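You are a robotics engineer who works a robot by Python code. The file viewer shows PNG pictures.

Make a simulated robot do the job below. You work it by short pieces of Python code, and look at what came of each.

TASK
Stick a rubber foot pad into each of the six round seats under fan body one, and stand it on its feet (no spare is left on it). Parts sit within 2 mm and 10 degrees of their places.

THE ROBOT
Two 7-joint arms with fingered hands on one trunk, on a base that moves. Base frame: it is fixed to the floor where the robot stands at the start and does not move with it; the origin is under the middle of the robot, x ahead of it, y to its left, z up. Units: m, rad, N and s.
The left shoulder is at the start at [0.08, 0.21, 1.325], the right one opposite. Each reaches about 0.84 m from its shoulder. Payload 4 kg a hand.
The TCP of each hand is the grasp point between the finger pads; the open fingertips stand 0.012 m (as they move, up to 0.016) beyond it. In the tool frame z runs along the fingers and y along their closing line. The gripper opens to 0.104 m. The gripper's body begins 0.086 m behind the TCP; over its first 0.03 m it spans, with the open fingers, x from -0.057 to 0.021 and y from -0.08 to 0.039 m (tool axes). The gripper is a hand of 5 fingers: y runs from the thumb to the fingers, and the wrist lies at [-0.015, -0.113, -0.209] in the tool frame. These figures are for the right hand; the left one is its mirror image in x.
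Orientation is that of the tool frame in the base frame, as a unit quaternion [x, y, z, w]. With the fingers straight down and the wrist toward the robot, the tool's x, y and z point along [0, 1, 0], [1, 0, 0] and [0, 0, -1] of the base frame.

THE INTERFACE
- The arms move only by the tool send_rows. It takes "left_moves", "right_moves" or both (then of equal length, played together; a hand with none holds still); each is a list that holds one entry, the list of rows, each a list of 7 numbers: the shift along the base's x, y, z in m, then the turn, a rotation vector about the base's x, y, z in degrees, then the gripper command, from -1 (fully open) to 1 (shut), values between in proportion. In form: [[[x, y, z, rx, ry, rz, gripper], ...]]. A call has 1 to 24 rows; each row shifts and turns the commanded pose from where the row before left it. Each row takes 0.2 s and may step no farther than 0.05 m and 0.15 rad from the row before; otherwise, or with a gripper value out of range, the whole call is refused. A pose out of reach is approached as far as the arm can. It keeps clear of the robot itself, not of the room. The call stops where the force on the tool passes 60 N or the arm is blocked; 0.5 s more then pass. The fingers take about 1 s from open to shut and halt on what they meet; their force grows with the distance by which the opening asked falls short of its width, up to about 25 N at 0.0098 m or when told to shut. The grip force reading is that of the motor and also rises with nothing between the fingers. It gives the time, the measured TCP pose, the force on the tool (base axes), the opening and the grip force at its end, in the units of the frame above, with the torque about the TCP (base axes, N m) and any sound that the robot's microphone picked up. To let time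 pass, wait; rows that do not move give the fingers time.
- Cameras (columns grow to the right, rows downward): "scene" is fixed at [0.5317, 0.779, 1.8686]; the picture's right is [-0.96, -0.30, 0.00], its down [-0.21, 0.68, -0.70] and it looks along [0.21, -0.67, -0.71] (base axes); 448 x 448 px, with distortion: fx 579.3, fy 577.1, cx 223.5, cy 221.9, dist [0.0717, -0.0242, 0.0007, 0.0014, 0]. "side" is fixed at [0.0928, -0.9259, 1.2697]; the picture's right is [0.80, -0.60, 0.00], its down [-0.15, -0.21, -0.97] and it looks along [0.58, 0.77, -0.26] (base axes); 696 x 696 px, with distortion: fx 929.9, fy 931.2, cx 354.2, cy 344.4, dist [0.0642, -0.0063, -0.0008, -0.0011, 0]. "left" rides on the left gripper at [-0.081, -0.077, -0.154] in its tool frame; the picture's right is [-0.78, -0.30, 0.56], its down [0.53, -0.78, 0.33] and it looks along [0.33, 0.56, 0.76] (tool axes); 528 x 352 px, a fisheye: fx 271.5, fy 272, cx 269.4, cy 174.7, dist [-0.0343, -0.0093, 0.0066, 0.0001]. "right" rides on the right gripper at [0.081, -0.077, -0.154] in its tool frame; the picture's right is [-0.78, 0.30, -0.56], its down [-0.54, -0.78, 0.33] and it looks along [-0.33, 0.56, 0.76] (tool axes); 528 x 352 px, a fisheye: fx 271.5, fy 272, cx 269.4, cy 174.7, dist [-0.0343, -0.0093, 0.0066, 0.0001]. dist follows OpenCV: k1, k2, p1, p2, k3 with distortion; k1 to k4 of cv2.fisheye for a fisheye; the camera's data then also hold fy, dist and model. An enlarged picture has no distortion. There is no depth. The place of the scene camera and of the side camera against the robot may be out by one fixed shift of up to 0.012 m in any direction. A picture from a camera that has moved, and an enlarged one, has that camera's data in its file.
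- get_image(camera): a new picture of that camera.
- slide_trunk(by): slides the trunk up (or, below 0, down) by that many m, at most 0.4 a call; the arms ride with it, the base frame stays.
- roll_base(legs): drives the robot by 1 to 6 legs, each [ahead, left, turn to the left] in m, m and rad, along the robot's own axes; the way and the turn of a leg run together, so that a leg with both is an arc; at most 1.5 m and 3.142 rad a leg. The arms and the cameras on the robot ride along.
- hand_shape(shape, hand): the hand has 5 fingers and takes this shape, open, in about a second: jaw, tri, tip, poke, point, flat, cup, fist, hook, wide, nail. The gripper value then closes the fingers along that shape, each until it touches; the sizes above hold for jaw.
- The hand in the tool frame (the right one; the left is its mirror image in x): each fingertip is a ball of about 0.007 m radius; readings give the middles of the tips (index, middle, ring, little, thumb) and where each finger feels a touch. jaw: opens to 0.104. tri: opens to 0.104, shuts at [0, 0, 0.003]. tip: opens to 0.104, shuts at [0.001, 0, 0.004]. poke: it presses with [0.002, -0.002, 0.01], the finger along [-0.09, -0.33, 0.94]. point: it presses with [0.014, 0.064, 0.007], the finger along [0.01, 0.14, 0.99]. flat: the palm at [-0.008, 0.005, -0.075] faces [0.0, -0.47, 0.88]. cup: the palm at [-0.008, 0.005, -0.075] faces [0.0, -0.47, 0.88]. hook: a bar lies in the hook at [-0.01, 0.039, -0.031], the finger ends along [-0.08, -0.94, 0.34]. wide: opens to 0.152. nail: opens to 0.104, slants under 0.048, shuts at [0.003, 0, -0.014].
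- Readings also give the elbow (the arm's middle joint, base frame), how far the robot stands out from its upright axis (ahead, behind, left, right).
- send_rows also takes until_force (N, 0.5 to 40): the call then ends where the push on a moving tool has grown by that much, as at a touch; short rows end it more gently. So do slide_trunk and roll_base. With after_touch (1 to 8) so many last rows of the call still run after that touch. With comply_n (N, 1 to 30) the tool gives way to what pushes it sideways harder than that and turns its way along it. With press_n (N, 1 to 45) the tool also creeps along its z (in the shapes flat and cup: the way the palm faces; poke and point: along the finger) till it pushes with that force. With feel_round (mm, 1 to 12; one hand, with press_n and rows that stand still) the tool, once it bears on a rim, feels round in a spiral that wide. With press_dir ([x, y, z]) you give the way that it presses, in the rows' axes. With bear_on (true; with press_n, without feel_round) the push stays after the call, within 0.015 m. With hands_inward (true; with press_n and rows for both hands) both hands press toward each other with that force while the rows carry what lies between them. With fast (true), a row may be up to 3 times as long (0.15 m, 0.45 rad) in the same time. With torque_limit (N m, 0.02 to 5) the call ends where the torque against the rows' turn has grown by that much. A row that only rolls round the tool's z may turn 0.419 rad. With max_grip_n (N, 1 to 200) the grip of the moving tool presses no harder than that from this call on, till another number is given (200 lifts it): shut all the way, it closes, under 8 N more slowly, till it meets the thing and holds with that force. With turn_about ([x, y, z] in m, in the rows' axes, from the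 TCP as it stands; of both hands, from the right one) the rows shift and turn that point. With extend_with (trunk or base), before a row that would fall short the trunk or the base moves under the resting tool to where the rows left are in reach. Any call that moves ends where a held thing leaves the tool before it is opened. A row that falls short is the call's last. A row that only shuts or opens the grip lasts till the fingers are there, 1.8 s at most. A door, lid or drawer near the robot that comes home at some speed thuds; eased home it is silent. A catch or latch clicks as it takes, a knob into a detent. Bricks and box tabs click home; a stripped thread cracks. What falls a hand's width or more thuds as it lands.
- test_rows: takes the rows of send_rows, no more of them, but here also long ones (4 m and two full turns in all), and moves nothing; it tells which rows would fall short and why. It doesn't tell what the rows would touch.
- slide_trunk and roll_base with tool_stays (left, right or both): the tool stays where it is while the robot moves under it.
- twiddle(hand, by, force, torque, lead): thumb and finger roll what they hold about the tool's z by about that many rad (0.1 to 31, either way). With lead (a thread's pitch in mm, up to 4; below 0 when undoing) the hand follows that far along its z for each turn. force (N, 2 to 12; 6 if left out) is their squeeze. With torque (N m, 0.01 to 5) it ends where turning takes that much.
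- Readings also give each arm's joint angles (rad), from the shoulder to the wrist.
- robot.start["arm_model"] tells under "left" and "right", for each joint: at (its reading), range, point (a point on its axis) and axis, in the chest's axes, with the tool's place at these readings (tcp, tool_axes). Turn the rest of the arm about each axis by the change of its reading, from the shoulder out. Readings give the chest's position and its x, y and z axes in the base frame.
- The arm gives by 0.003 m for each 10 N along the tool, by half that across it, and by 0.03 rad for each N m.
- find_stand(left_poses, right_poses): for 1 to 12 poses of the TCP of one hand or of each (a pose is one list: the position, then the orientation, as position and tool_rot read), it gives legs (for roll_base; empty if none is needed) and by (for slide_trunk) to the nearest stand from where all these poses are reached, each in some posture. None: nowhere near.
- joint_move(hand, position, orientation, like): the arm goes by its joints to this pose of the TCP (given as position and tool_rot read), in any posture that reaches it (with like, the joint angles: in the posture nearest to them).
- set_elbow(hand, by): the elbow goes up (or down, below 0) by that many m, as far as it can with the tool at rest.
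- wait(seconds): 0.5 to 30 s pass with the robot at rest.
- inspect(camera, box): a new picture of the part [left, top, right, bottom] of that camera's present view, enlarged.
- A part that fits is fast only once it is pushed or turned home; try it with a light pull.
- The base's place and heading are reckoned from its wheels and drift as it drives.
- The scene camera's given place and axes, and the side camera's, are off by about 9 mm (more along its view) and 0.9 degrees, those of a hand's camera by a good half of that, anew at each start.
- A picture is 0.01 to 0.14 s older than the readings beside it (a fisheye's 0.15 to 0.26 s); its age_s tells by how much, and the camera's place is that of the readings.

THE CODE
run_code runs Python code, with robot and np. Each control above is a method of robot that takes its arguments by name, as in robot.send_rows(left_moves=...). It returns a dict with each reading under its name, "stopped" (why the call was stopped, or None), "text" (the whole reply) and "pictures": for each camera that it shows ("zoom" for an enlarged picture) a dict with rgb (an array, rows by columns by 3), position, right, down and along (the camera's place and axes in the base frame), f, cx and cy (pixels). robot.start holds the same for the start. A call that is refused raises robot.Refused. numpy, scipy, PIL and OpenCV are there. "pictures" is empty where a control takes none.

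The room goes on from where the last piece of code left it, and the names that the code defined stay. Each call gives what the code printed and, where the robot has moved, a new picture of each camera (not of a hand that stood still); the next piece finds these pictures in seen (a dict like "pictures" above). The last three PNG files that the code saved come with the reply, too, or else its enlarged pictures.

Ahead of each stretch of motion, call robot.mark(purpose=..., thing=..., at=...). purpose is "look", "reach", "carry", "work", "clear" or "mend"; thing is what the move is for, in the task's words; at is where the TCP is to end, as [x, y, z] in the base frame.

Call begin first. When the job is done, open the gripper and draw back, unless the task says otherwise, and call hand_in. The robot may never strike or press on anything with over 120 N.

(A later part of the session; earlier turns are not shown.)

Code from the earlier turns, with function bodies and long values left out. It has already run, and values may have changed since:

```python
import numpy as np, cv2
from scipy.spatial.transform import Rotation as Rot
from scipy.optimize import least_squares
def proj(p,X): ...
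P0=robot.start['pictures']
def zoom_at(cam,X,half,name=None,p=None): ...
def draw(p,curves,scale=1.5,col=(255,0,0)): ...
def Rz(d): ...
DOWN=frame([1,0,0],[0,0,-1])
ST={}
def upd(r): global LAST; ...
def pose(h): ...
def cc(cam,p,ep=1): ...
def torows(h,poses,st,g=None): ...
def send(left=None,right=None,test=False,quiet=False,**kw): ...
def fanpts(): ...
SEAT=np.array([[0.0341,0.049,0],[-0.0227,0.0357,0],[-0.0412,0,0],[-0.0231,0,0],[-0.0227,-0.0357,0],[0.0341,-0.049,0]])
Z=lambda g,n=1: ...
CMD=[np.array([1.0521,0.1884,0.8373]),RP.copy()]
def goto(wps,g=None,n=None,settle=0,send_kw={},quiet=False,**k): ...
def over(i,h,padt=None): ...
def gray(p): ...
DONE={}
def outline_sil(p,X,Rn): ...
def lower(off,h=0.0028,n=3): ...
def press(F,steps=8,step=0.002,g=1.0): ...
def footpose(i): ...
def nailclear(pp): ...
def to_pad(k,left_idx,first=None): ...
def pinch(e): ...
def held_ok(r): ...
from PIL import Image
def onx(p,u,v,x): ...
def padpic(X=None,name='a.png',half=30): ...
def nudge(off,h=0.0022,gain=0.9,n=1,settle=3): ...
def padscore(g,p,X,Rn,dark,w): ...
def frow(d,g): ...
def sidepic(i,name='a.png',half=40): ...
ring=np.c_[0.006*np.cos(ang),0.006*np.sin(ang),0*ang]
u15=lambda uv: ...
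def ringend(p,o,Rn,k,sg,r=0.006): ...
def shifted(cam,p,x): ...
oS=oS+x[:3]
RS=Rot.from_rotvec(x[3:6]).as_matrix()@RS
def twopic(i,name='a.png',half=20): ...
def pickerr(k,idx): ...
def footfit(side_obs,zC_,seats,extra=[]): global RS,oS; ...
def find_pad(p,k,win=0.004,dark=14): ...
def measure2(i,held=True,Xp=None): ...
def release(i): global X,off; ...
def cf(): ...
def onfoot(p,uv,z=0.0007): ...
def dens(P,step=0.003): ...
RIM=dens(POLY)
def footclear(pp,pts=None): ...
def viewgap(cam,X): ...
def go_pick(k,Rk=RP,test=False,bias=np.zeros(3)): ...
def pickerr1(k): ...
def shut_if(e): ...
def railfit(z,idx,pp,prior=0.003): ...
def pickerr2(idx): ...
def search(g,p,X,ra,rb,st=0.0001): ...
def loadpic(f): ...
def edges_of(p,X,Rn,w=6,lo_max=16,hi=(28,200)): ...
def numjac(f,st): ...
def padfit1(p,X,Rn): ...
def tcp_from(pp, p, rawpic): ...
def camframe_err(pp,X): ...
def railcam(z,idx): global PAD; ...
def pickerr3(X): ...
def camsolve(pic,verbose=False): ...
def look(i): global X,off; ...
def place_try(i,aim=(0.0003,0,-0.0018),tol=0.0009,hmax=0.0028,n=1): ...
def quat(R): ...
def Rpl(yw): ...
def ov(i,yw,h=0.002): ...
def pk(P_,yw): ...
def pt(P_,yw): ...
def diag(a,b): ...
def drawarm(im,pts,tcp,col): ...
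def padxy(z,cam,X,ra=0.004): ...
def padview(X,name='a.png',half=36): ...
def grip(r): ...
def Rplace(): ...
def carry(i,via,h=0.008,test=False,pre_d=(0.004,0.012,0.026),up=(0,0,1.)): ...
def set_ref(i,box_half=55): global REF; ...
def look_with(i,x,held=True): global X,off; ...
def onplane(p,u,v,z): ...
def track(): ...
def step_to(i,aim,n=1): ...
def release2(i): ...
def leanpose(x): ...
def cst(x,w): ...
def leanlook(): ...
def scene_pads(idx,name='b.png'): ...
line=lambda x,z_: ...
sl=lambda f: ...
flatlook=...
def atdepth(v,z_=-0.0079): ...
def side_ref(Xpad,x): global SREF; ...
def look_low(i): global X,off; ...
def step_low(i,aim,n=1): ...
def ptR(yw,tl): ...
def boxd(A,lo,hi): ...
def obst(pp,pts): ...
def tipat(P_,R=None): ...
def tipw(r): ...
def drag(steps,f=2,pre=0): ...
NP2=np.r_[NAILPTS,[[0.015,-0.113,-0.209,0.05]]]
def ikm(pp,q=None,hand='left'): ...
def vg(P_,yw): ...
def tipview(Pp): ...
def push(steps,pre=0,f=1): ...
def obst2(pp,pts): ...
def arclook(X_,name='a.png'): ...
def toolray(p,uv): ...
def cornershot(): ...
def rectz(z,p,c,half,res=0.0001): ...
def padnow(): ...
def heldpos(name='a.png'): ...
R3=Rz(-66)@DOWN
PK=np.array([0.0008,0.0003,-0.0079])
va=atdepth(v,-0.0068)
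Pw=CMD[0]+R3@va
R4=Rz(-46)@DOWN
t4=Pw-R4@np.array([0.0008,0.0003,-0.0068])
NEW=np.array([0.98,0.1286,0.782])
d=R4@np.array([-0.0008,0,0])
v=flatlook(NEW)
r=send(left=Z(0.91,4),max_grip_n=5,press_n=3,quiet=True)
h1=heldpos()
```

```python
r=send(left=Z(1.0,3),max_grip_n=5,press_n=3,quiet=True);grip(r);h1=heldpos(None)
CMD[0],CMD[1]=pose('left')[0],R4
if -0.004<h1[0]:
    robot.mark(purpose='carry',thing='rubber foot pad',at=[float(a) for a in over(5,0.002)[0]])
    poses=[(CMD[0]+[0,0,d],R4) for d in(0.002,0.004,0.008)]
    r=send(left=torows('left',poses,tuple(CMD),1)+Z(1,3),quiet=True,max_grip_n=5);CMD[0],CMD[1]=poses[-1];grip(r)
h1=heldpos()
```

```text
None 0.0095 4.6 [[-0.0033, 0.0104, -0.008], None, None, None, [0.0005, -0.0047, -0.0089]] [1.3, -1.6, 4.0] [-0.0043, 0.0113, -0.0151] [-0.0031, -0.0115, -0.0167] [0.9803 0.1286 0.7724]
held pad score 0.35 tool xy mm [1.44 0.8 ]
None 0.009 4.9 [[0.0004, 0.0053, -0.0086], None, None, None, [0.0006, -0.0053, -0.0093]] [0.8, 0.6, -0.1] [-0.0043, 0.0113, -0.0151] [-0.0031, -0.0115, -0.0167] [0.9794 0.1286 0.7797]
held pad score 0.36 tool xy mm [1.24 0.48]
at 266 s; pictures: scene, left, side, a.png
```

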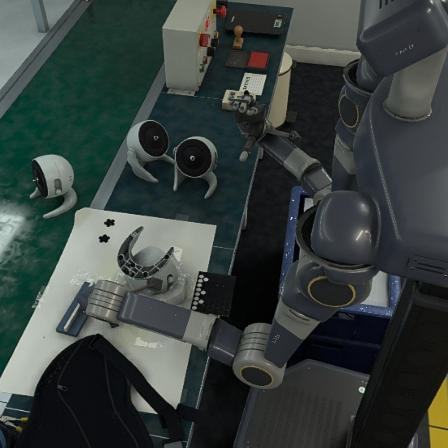

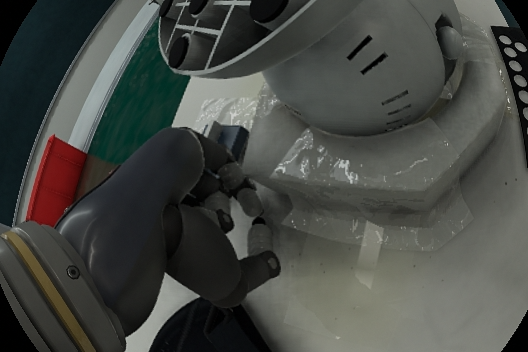

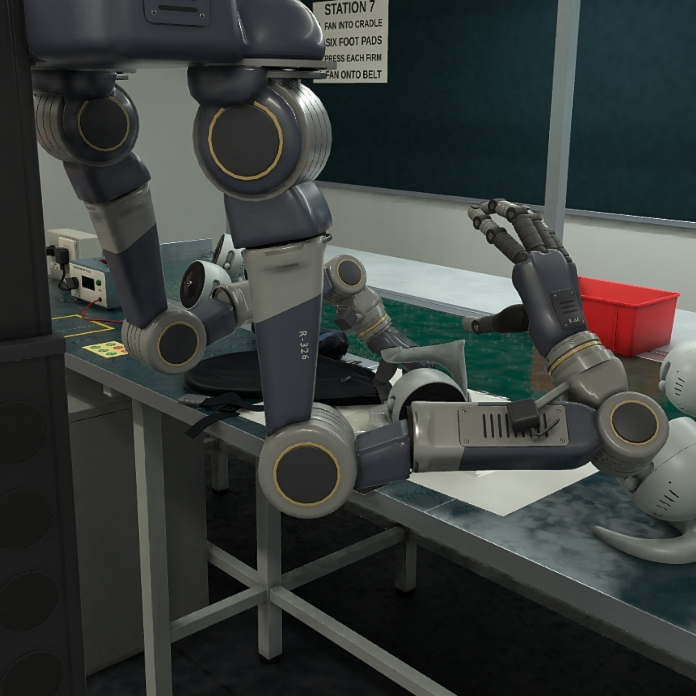

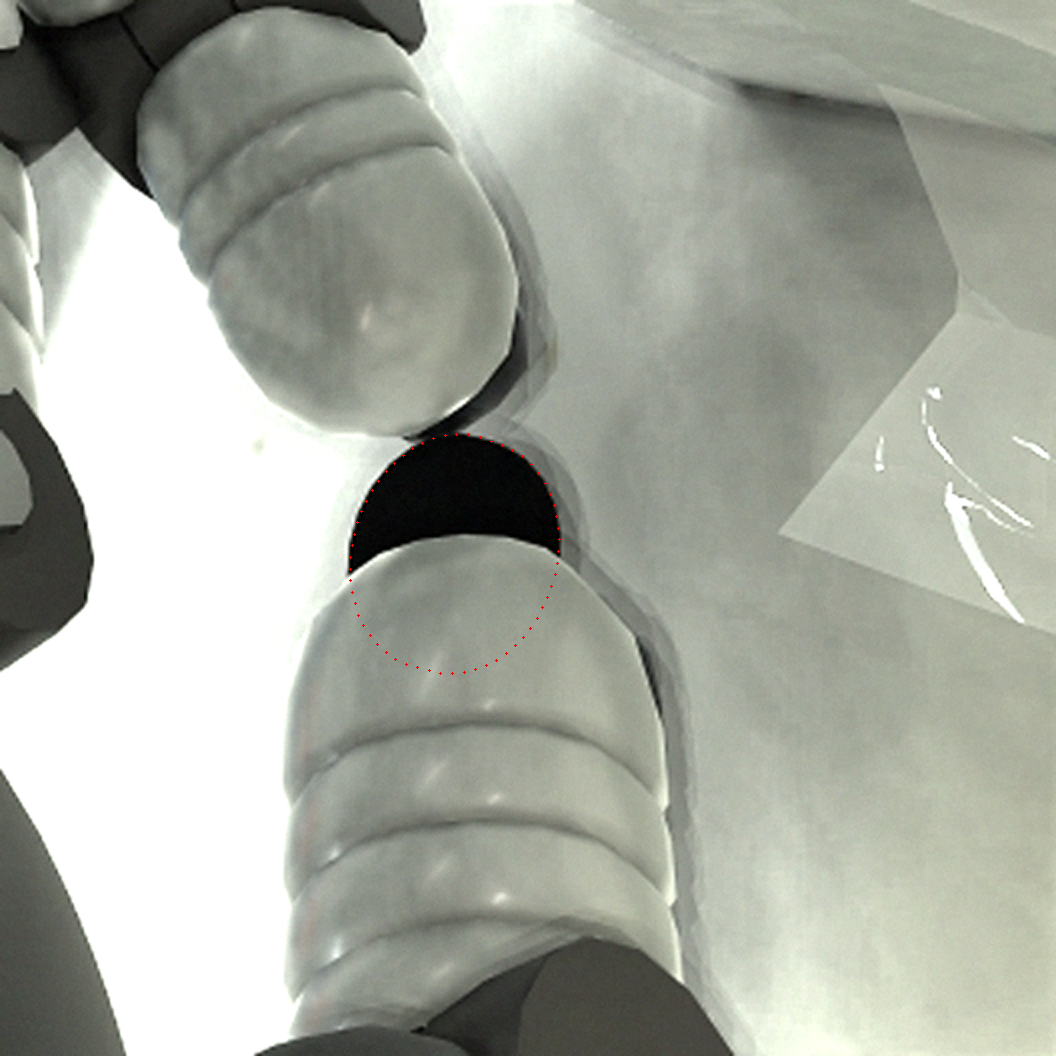

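```python
r=upd(robot.wait(seconds=2));grip(r);h2=heldpos(None)
PADT=np.array([0.0006,0.0,-0.0088]);print(oS+RS@SEAT[5])
q0=np.array(ST['left_joint angles']);chest=np.array(ST['chest position'])
for yw in(-20,-35,-45,-55,-70):
    YWP=yw;pp=over(5,0.001);e,m,q=ikm(pp);fc=footclear(pp);print(yw,round(e,4),round(m,2),np.round(fc*1e3).astype(int),viewgap(pp[0]+pp[1]@np.array([-0.081,-0.077,-0.154]),oS+RS@SEAT[5]))
```

```text
None 0.009 5.6 [[0.0009, 0.0052, -0.0098], None, None, None, [0.001, -0.0053, -0.0083]] [0.8, -0.2, 0.0] [-0.0043, 0.0113, -0.0151] [-0.0031, -0.0115, -0.0167] [0.9795 0.1286 0.7797]
held pad score 0.36 tool xy mm [1.28 0.52]
[0.9628 0.0007 0.9316]
-20 0.0 0.63 [  1  -1  22  22  45  44  53  27  17  26  80  99 121 149 147] -5.21961647255905
-35 0.0 0.64 [  1   0  22  23  46  44  53  28  17  29  77  97 122 141 143] -5.21961647255905
-45 0.0 0.62 [  0   0  21  21  45  40  52  29  17  31  76  95 121 138 142] -5.21961647255905
-55 0.0 0.58 [ -1   0  19  16  43  36  51  29  17  33  75  94 122 137 141] -5.21961647255905
-70 0.0 0.51 [ -2  -1  15   8  39  31  49  28  17  36  74  95 121 135 143] -5.21961647255905
at 268 s; pictures: scene, side, 933_zoom.png
```

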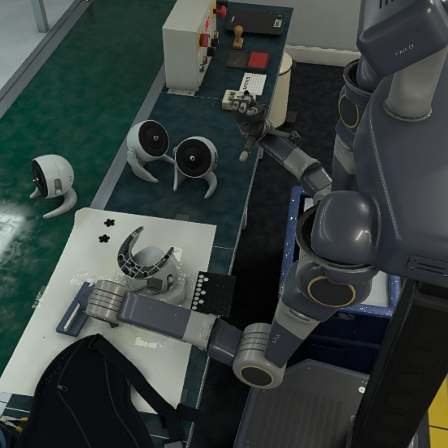

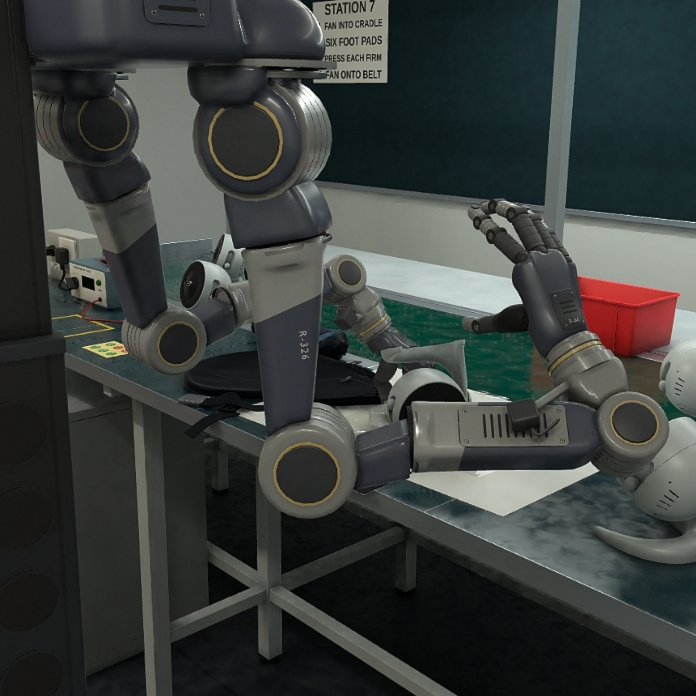

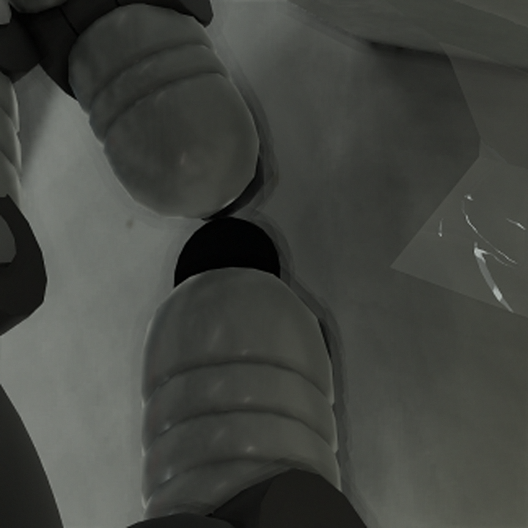

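```python
YWP=-35
VIA=[((0.995,0.128,0.865),0.05),((1.008,0.085,0.93),0.45),((0.995,0.03,0.953),0.9)]
carry(5,VIA,test=True)
```

```text
clear [48, 48, 48, 47, 50, 47, 42, 41, 41, 41, 33, 18, 5]
every row is in reach
left fingertips at the last pose, as now bent (base frame): [[0.97, -0.004, 0.947], [0.97, 0.027, 0.981], [0.977, 0.044, 0.982], [0.983, 0.054, 0.983], [0.953, 0.009, 0.945]]
at 268 s; pictures: scene, side
```

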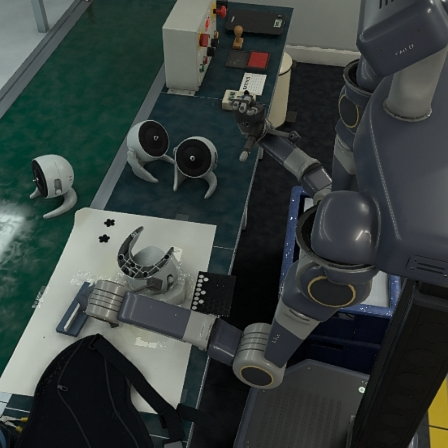

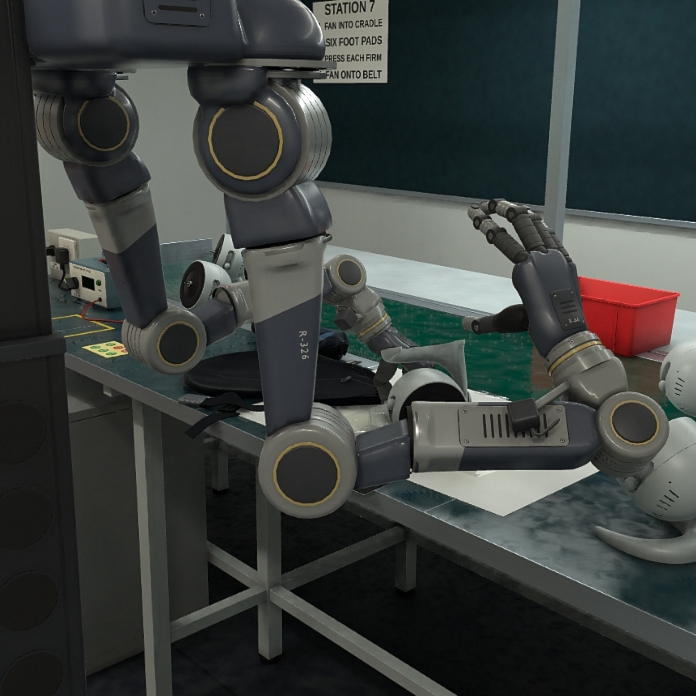

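```python
r=carry(5,VIA)
SAMP=[];h3=heldpos('b.png');look(5)
```

```text
clear [48, 48, 48, 47, 50, 47, 42, 41, 41, 41, 33, 18, 5]
None 0.0089 5.2 [[0.0012, 0.0044, -0.0089], None, None, None, [0.0003, -0.0048, -0.0084]] [-0.4, 0.5, -0.5] [-0.0043, 0.0113, -0.0151] [-0.0031, -0.0115, -0.0167] [0.9605 0.0001 0.9286]
[-1.9  0.1 -2.4]
held pad score 0.27 tool xy mm [1.36 0.48]
marks [(0, 0.9), (2, 0.8), (3, 0.8)] res [ 0.9 -1.5 -0.7  1.1 -0.3  0.3] cam [ 0.1 -1.9  1. ] [-0.05 -0.25 -0.29]
pad rel. seat 5 mm (foot axes) [-0.27 -0.57 -5.99] tilt 2.9 score 1.13
at 271 s; pictures: scene, left, side, b.png, a.png
```

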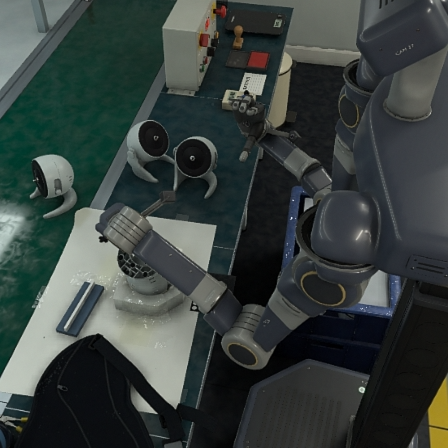

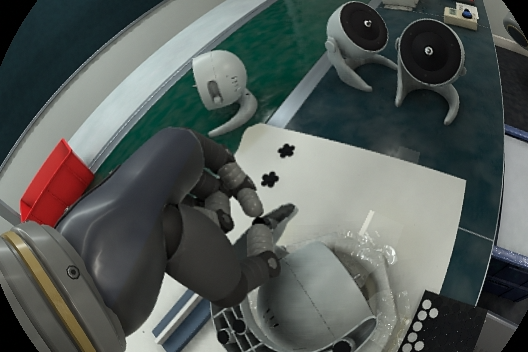

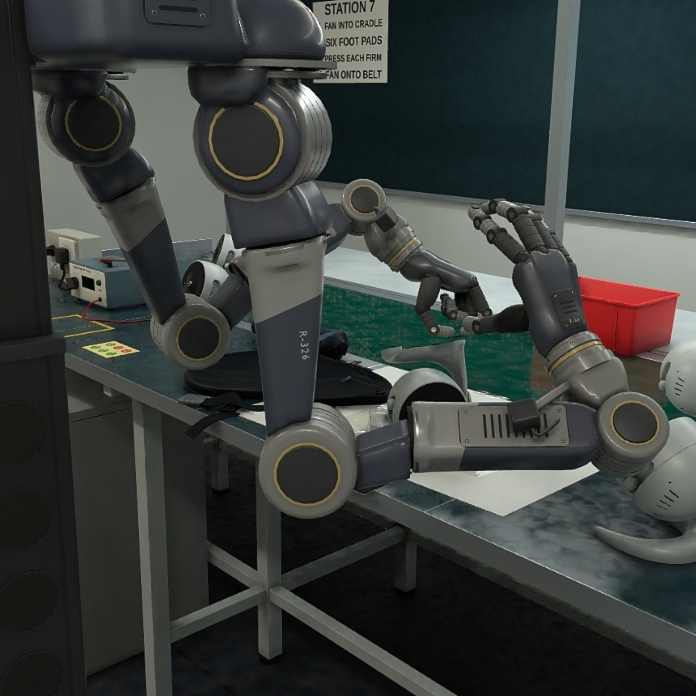

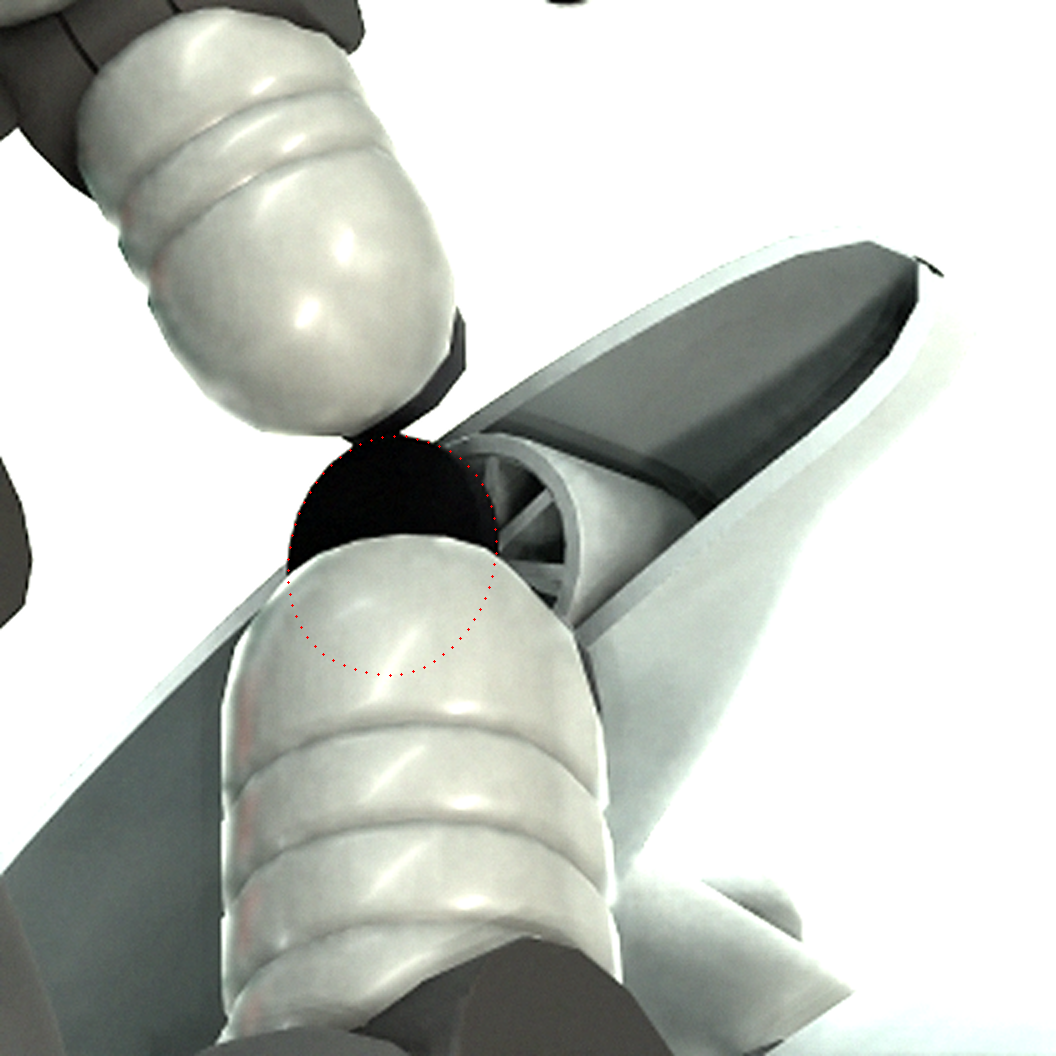

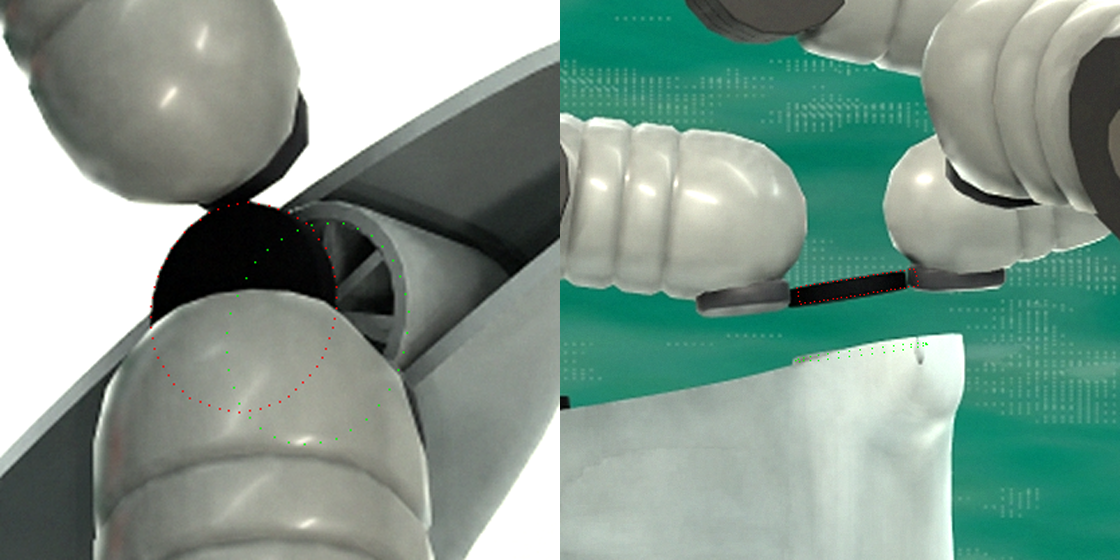

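```python
rawL=cc('left',robot.get_image(camera='left')['pictures']['left']);X_=oS+RS@SEAT[5]
zR=zoom_at('left',X_,30,None,rawL);pR=cc('left',zR)
q2=dict(pR);q2['rgb']=np.clip(zR['rgb']*1.6,0,255).astype(np.uint8)
Image.fromarray(draw(q2,[oS+RIM@RS.T,X_+ring[::2]@RS.T,X_[None]],scale=3)[400:1200,500:1400]).save('b.png')
print((proj(pR,X_)+.5)*3-.5-[500,400],np.linalg.norm(ring[0]))
zs=zoom_at('side',X_,16,None,cc('side',P0['side']));ps=cc('side',zs);q2=dict(ps);q2['rgb']=np.clip(zs['rgb']*1.3,0,255).astype(np.uint8)
Image.fromarray(draw(q2,[X_+ring[::2]@RS.T],scale=1.4)).save('a.png')
```

```text
[[287.1025 362.6227]] 0.006
at 271 s; pictures: b.png, a.png
```

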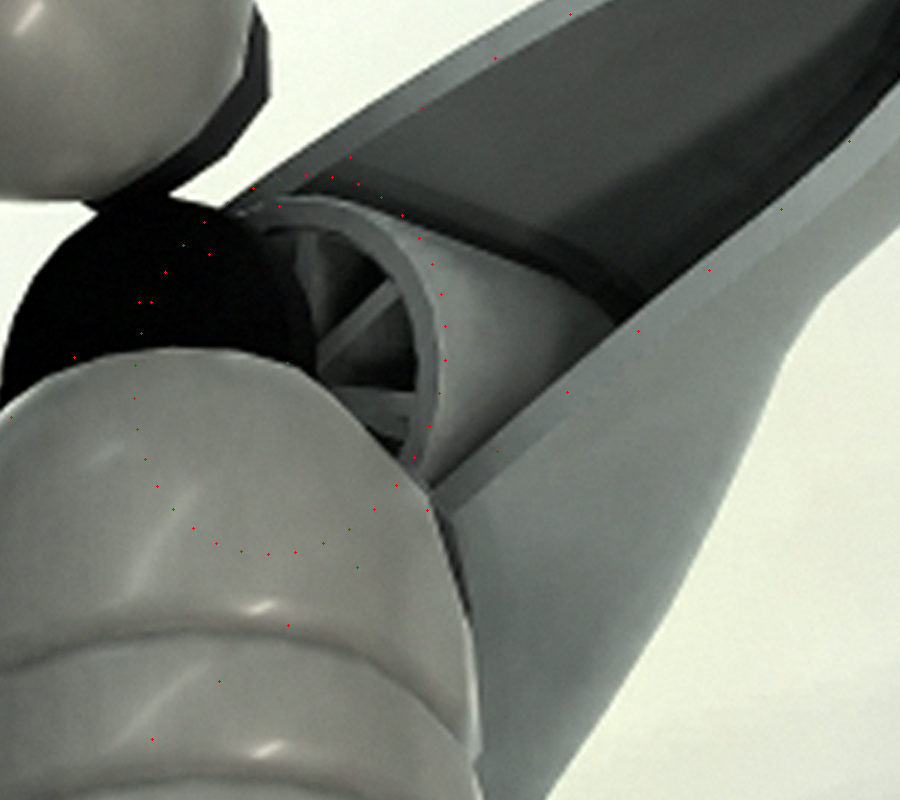

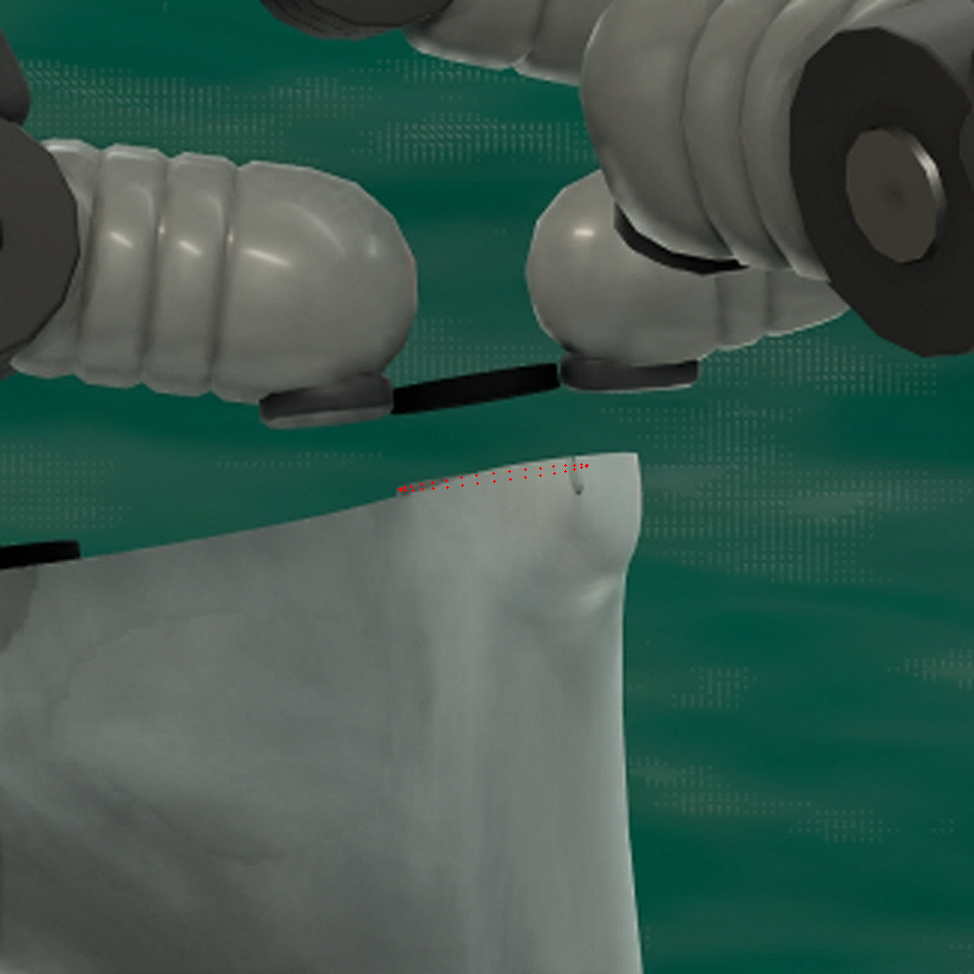

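```python
uv=(np.array([781,784.])+.5)/3-.5
s=least_squares(lambda x:np.r_[(proj(shifted('left',pR,x),X_)[0]-uv)/0.3,x[:3]/0.001,x[3:]/0.003],np.zeros(6),x_scale=[.001]*3+[.01]*3);xr=s.x
print(np.round(xr[:3]*1e3,2),np.round(np.degrees(xr[3:]),2))
z2=zoom_at('left',X_,45,None,rawL);q=shifted('left',cc('left',z2),xr)
REF=dict(p=q,g=gray(z2),i=5,x=xr,half=45)
tipF=RIM[np.argmax(RIM[:,0]-10*(RIM[:,1]>0))];print(tipF)
REF['marks']=[tipF+[-0.001,0,0],tipF+[-0.0025,-0.0005,0]]
q2=dict(q);q2['rgb']=np.clip(z2['rgb']*1.6,0,255).astype(np.uint8)
Image.fromarray(draw(q2,[oS+np.array(REF['marks'])@RS.T,X_+ring[::2]@RS.T],scale=2)).save('b.png')
SAMP=[];x=track();look_with(5,x)
```

```text
[ 0.13 -0.48  0.16] [ 0.05  0.01 -0.  ]
[ 0.0604 -0.0445  0.0007]
mark 1.0 [-0.6   0.36]; mark 1.0 [-0.6   0.36]; cam [ 0.1 -0.4  0.2] [ 0. -0.  0. -0.]
pad rel. seat 5 mm (foot axes) [-0.94  0.26 -5.76] tilt 1.8 score 1.24
at 271 s; pictures: b.png, a.png
```

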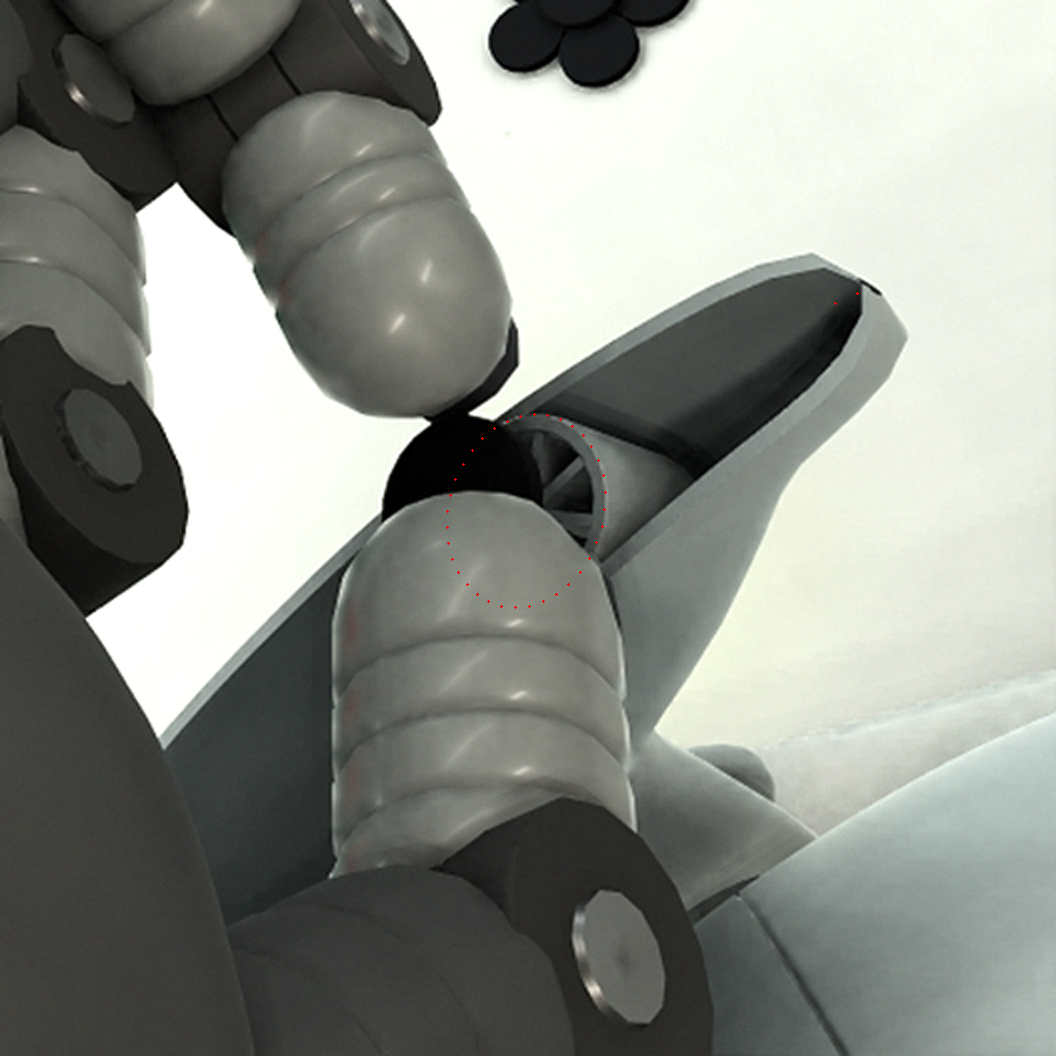

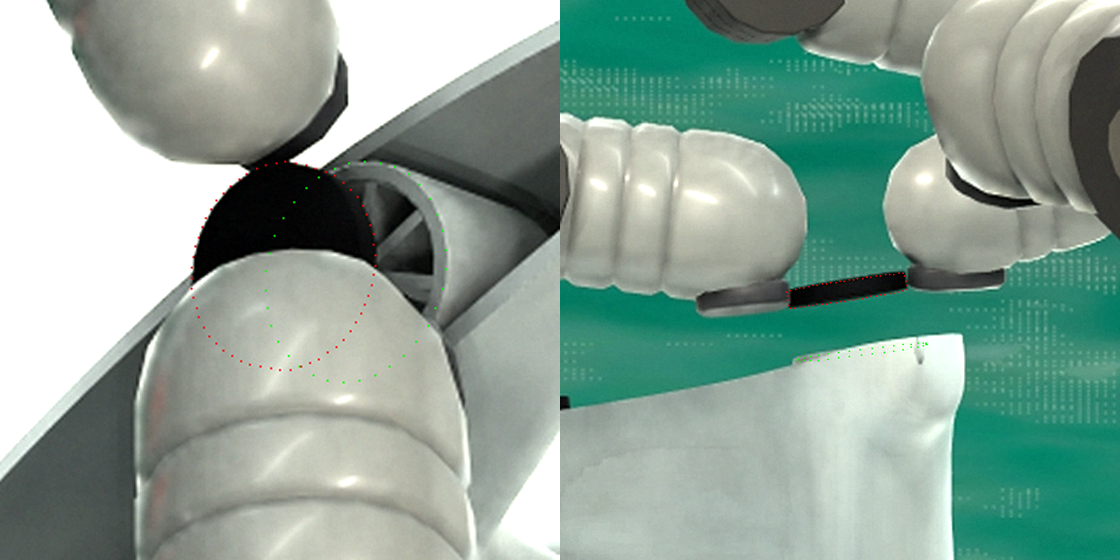

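```python
land=step_to(5,(0.0004,0,-0.0026),n=2)
```

```text
step mm [ 1.3 -0.3  3.2]
F [0.42, -0.16, -0.22] 0.0089 4.7
mark 1.0 [0.36 0.6 ]; mark 1.0 [0.36 0.6 ]; cam [0.3 0.1 0.1] [-0.  0.  0. -0.]
pad rel. seat 5 mm (foot axes) [ 0.97 -1.67 -3.76] tilt 1.6 score 1.25
would land [ 0.  -1.5]
at 272 s; pictures: scene, left, side, a.png
```

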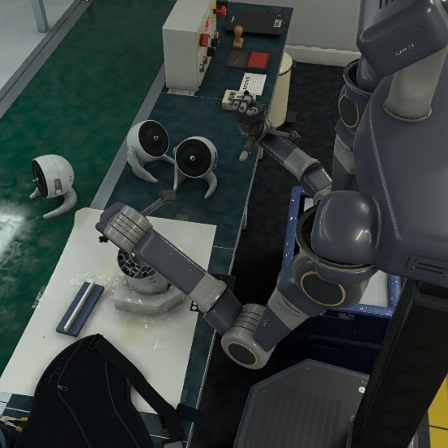

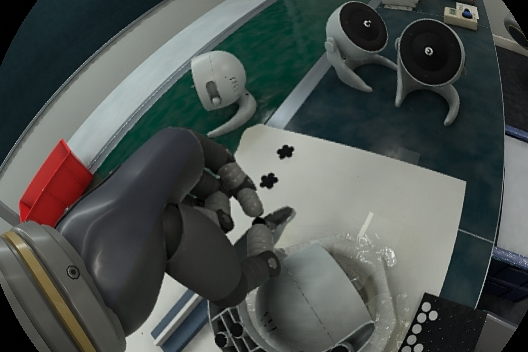

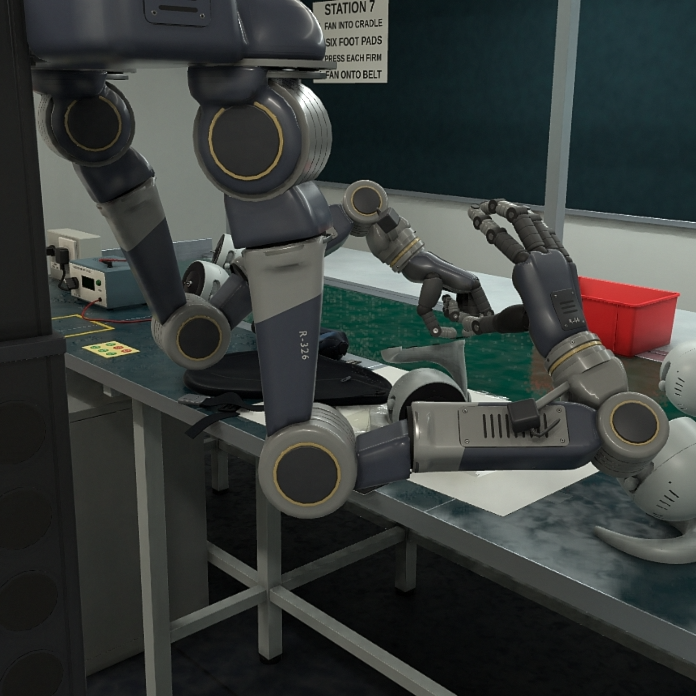

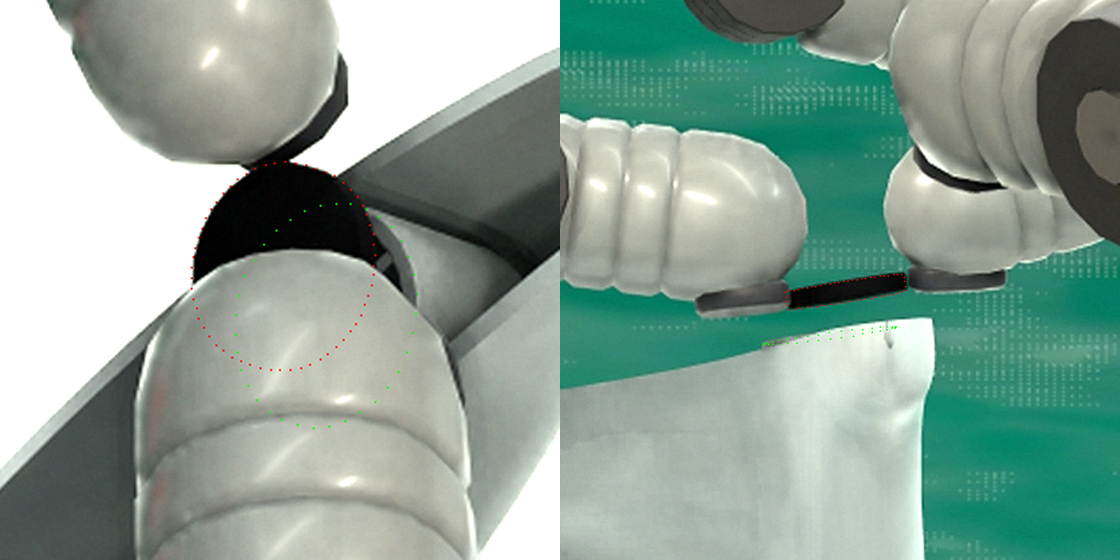

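```python
land=step_to(5,(0.0004,0.0002,-0.0024),n=1)
```

```text
step mm [-0.4  1.3  1. ]
F [-0.13, 0.06, 0.13] 0.0089 5.0
mark 1.0 [1.2  0.36]; mark 1.0 [1.2  0.36]; cam [ 0.4  0.7 -0. ] [-0.1  0.   0.  -0. ]
pad rel. seat 5 mm (foot axes) [ 0.48 -0.57 -2.57] tilt 3.2 score 1.14
would land [-0.1 -0.5]
at 273 s; pictures: scene, side, a.png
```

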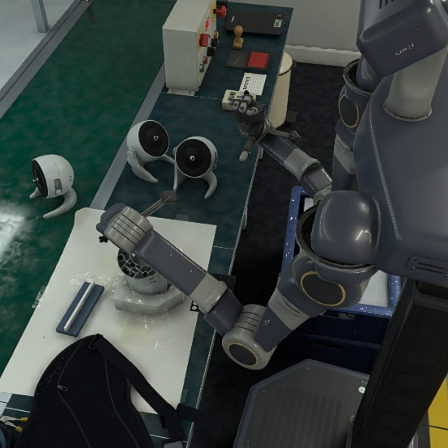

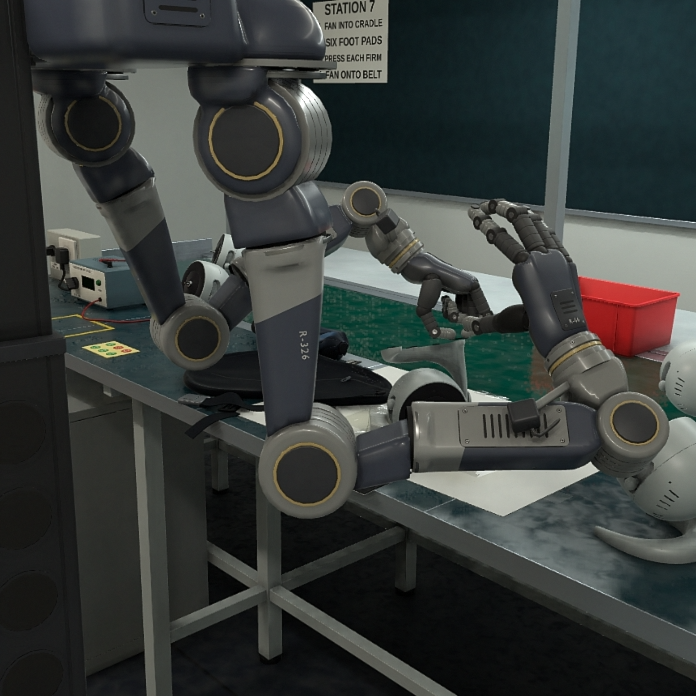

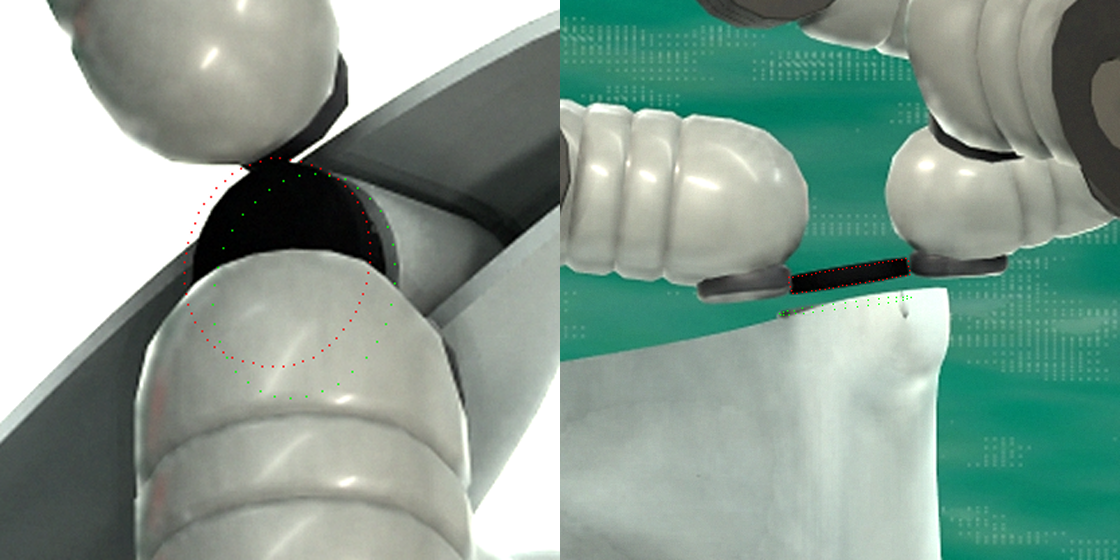

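```python
r=send(left=Z(0.62,4),quiet=True);print('released',r['left_opening'],r['left_mean force'])
look_with(5,track(),held=False)
```

```text
released 0.0195 [-0.12, 0.08, -0.05]
mark 1.0 [1.08 0.36]; mark 1.0 [1.08 0.36]; cam [0.4 0.6 0. ] [-0.1  0.   0.  -0. ]
pad rel. seat 5 mm (foot axes) [ 0.37 -0.11 -1.18] tilt 2.6 score 1.45
at 275 s; pictures: scene, left, side, b.png
```

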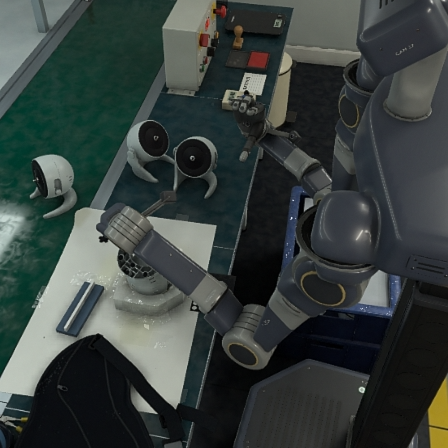

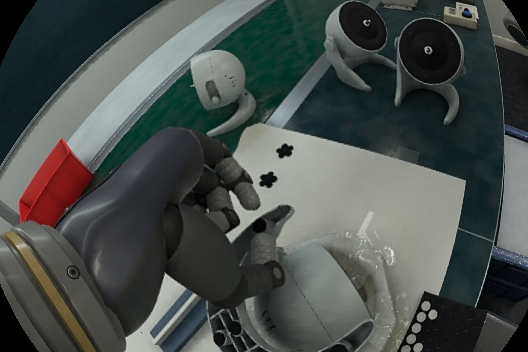

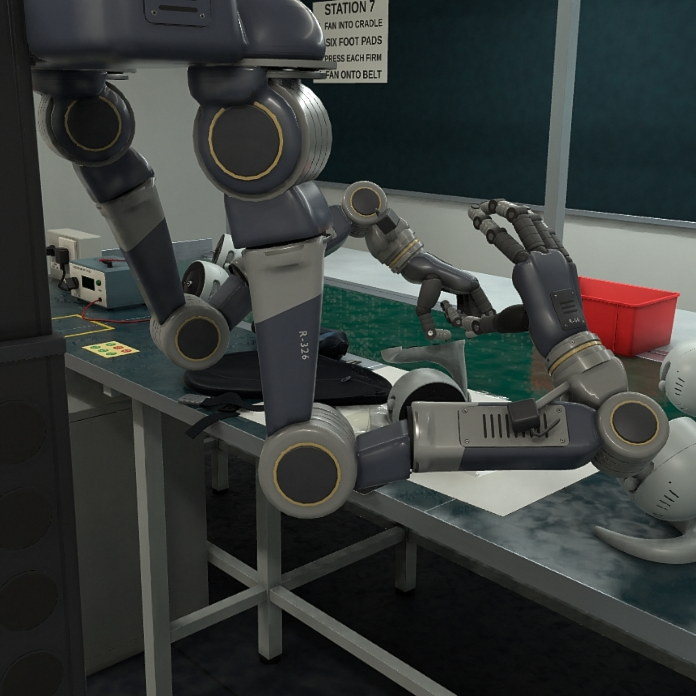

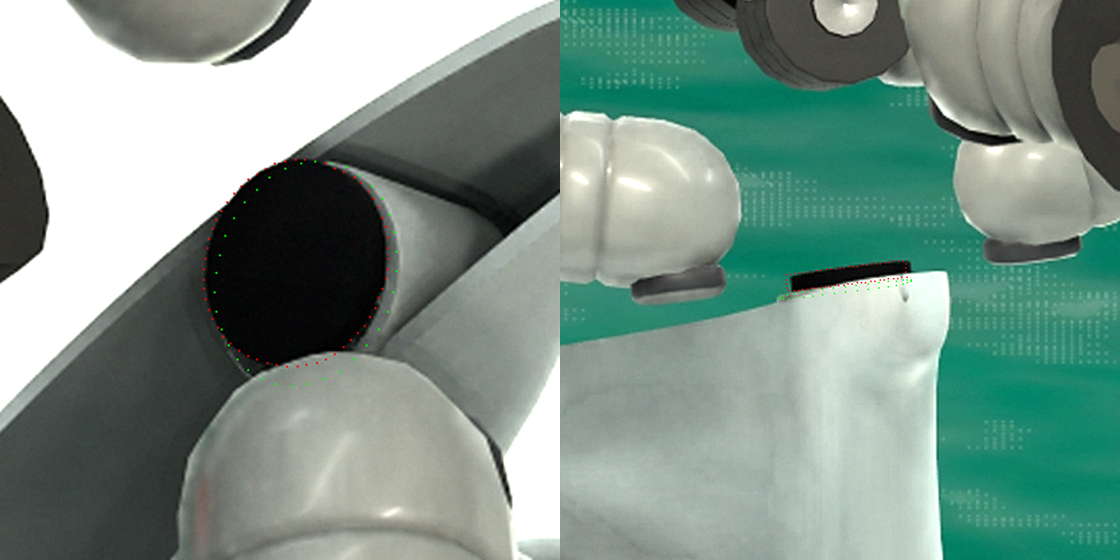

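```python
DONE[5]=np.array([0.0004,-0.0001,-0.001])
def padw(k): return oS+RS@(SEAT[k]+DONE[k])
def diag2(a,b,h):
    A,B=padw(a),padw(b);y=(B-A)/np.linalg.norm(B-A);z=RS[:,2];x=np.cross(y,z);x/=np.linalg.norm(x);R=np.c_[x,np.cross(z,x),z]
    return (A+B)/2-z*(0.001+0.007+h)-R@np.array([-0.001,0,0.004]),R
tp,tR=diag2(1,5,0.010);print(tp,np.linalg.norm(padw(1)-padw(5)),np.round(ikm((tp,tR))[:2],3),np.round(ikm(diag2(0,4,0))[:2],3))
n_=-RS[:,2];p0,R0=CMD[0].copy(),CMD[1]
slr=lambda R0,R1,f:Rot.from_rotvec(f*Rot.from_matrix(R1@R0.T).as_rotvec()).as_matrix()@R0
top=tp+n_*0.014
poses=[(p0+n_*0.005,R0),(p0+n_*0.018,R0)]+[((p0+n_*0.036)*(1-f)+top*f,slr(R0,tR,f)) for f in(0.15,0.5,0.85,1)]+[(top-n_*0.006,tR),(tp,tR)]
print([round(float((q[0]-oS)@n_)*1e3) for q in poses])
gs=[0.62,0.62,0.3,-0.2,-0.69,-0.69,-0.69,-0.69]
robot.mark(purpose='reach',thing='rubber foot pads in seats 1 and 5',at=[float(a) for a in diag2(1,5,0)[0]])
r=send(left=torows('left',poses,tuple(CMD),gs)+Z(-0.69,3),quiet=True,max_grip_n=200);CMD[0],CMD[1]=tp,tR
print(r['stopped'],r['left_opening'],r['left_fingertips'],r['left_mean force'])
def tipsfoot():
    pl_,Rl=pose('left');T=np.array(ST['left_fingertips'])[[4,0]];return (pl_+T@Rl.T-oS)@RS
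print(np.round((tipsfoot()-SEAT[[1,5]])*1e3,1))
```

```text
[0.9363 0.0488 0.9416] 0.10238389765973953 [0.    0.448] [0.    0.361]
[0, 13, 32, 34, 36, 37, 31, 23]
None 0.0872 [[-0.0008, 0.0509, 0.0045], [0.0093, -0.0031, -0.0474], [0.0249, -0.0066, -0.0551], [0.0366, -0.0082, -0.0616], [-0.0002, -0.0519, 0.003]] [0.21, 0.04, -0.6]
[[  0.4   1.8 -19.2]
 [  0.9   1.1 -18. ]]
at 277 s; pictures: scene, left, side
```

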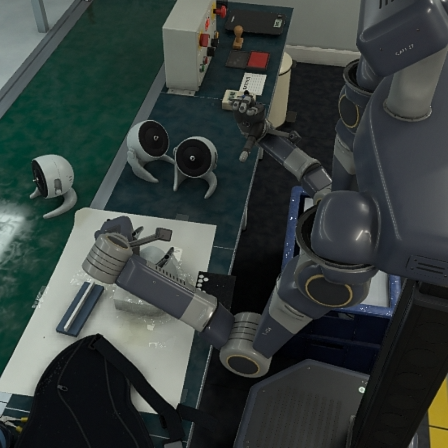

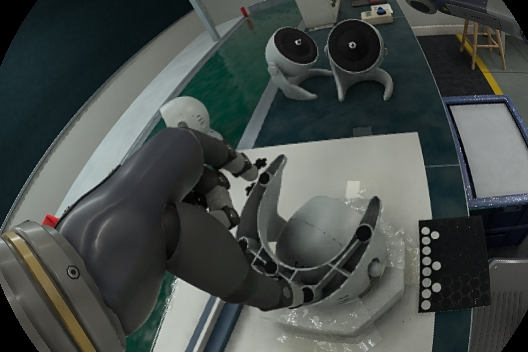

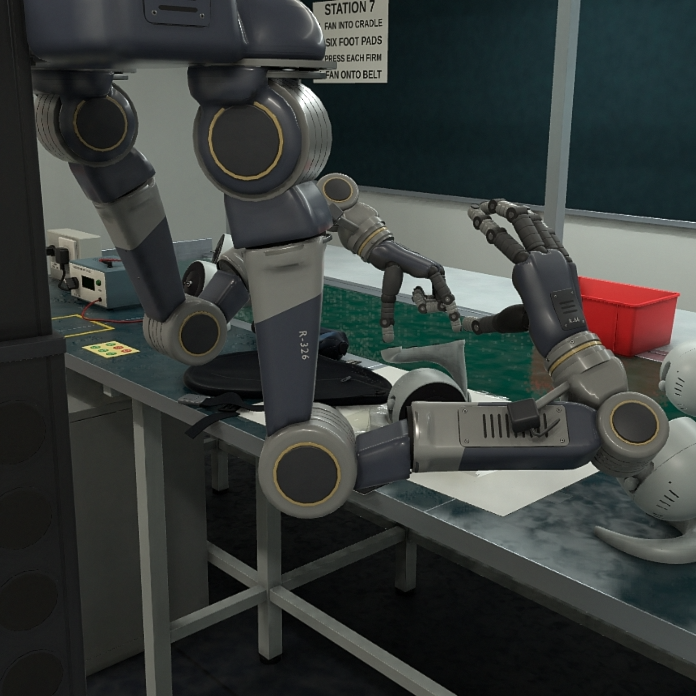

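```python
def twotips(a,b,name='a.png',gain=1.7):
    raw=cc('left',robot.get_image(camera='left')['pictures']['left']);T=tipsfoot();rows=[]
    for cam,hf,p0_ in(('left',24,raw),('side',20,cc('side',P0['side']))):
        ims=[]
        for k,t in zip((a,b),T):
            z=zoom_at(cam,oS+RS@(SEAT[k]+[0,0,-0.006]),hf,None,p0_);p=cc(cam,z);q=dict(p);q['rgb']=np.clip(z['rgb']*gain,0,255).astype(np.uint8)
            c=oS+RS@t;d=(c-p['position'])/np.linalg.norm(c-p['position']);e1=np.cross(d,[0,0,1]);e1/=np.linalg.norm(e1);e2=np.cross(d,e1)
            C=c+0.007*np.array([np.cos(u)*e1+np.sin(u)*e2 for u in np.linspace(0,6.28,30)])
            q['rgb']=draw(q,[C],scale=600/z['rgb'].shape[0]);im=q['rgb']
            for u,v in (proj(p,oS+(SEAT[k]+ring[::2])@RS.T)+.5)*600/z['rgb'].shape[0]: cv2.circle(im,(int(u),int(v)),1,(0,255,0),-1)
            ims.append(im[:600,:600])
        rows.append(np.hstack(ims))
    Image.fromarray(np.vstack(rows)).save(name)
twotips(1,5)
```

```text
at 277 s; pictures: a.png
```

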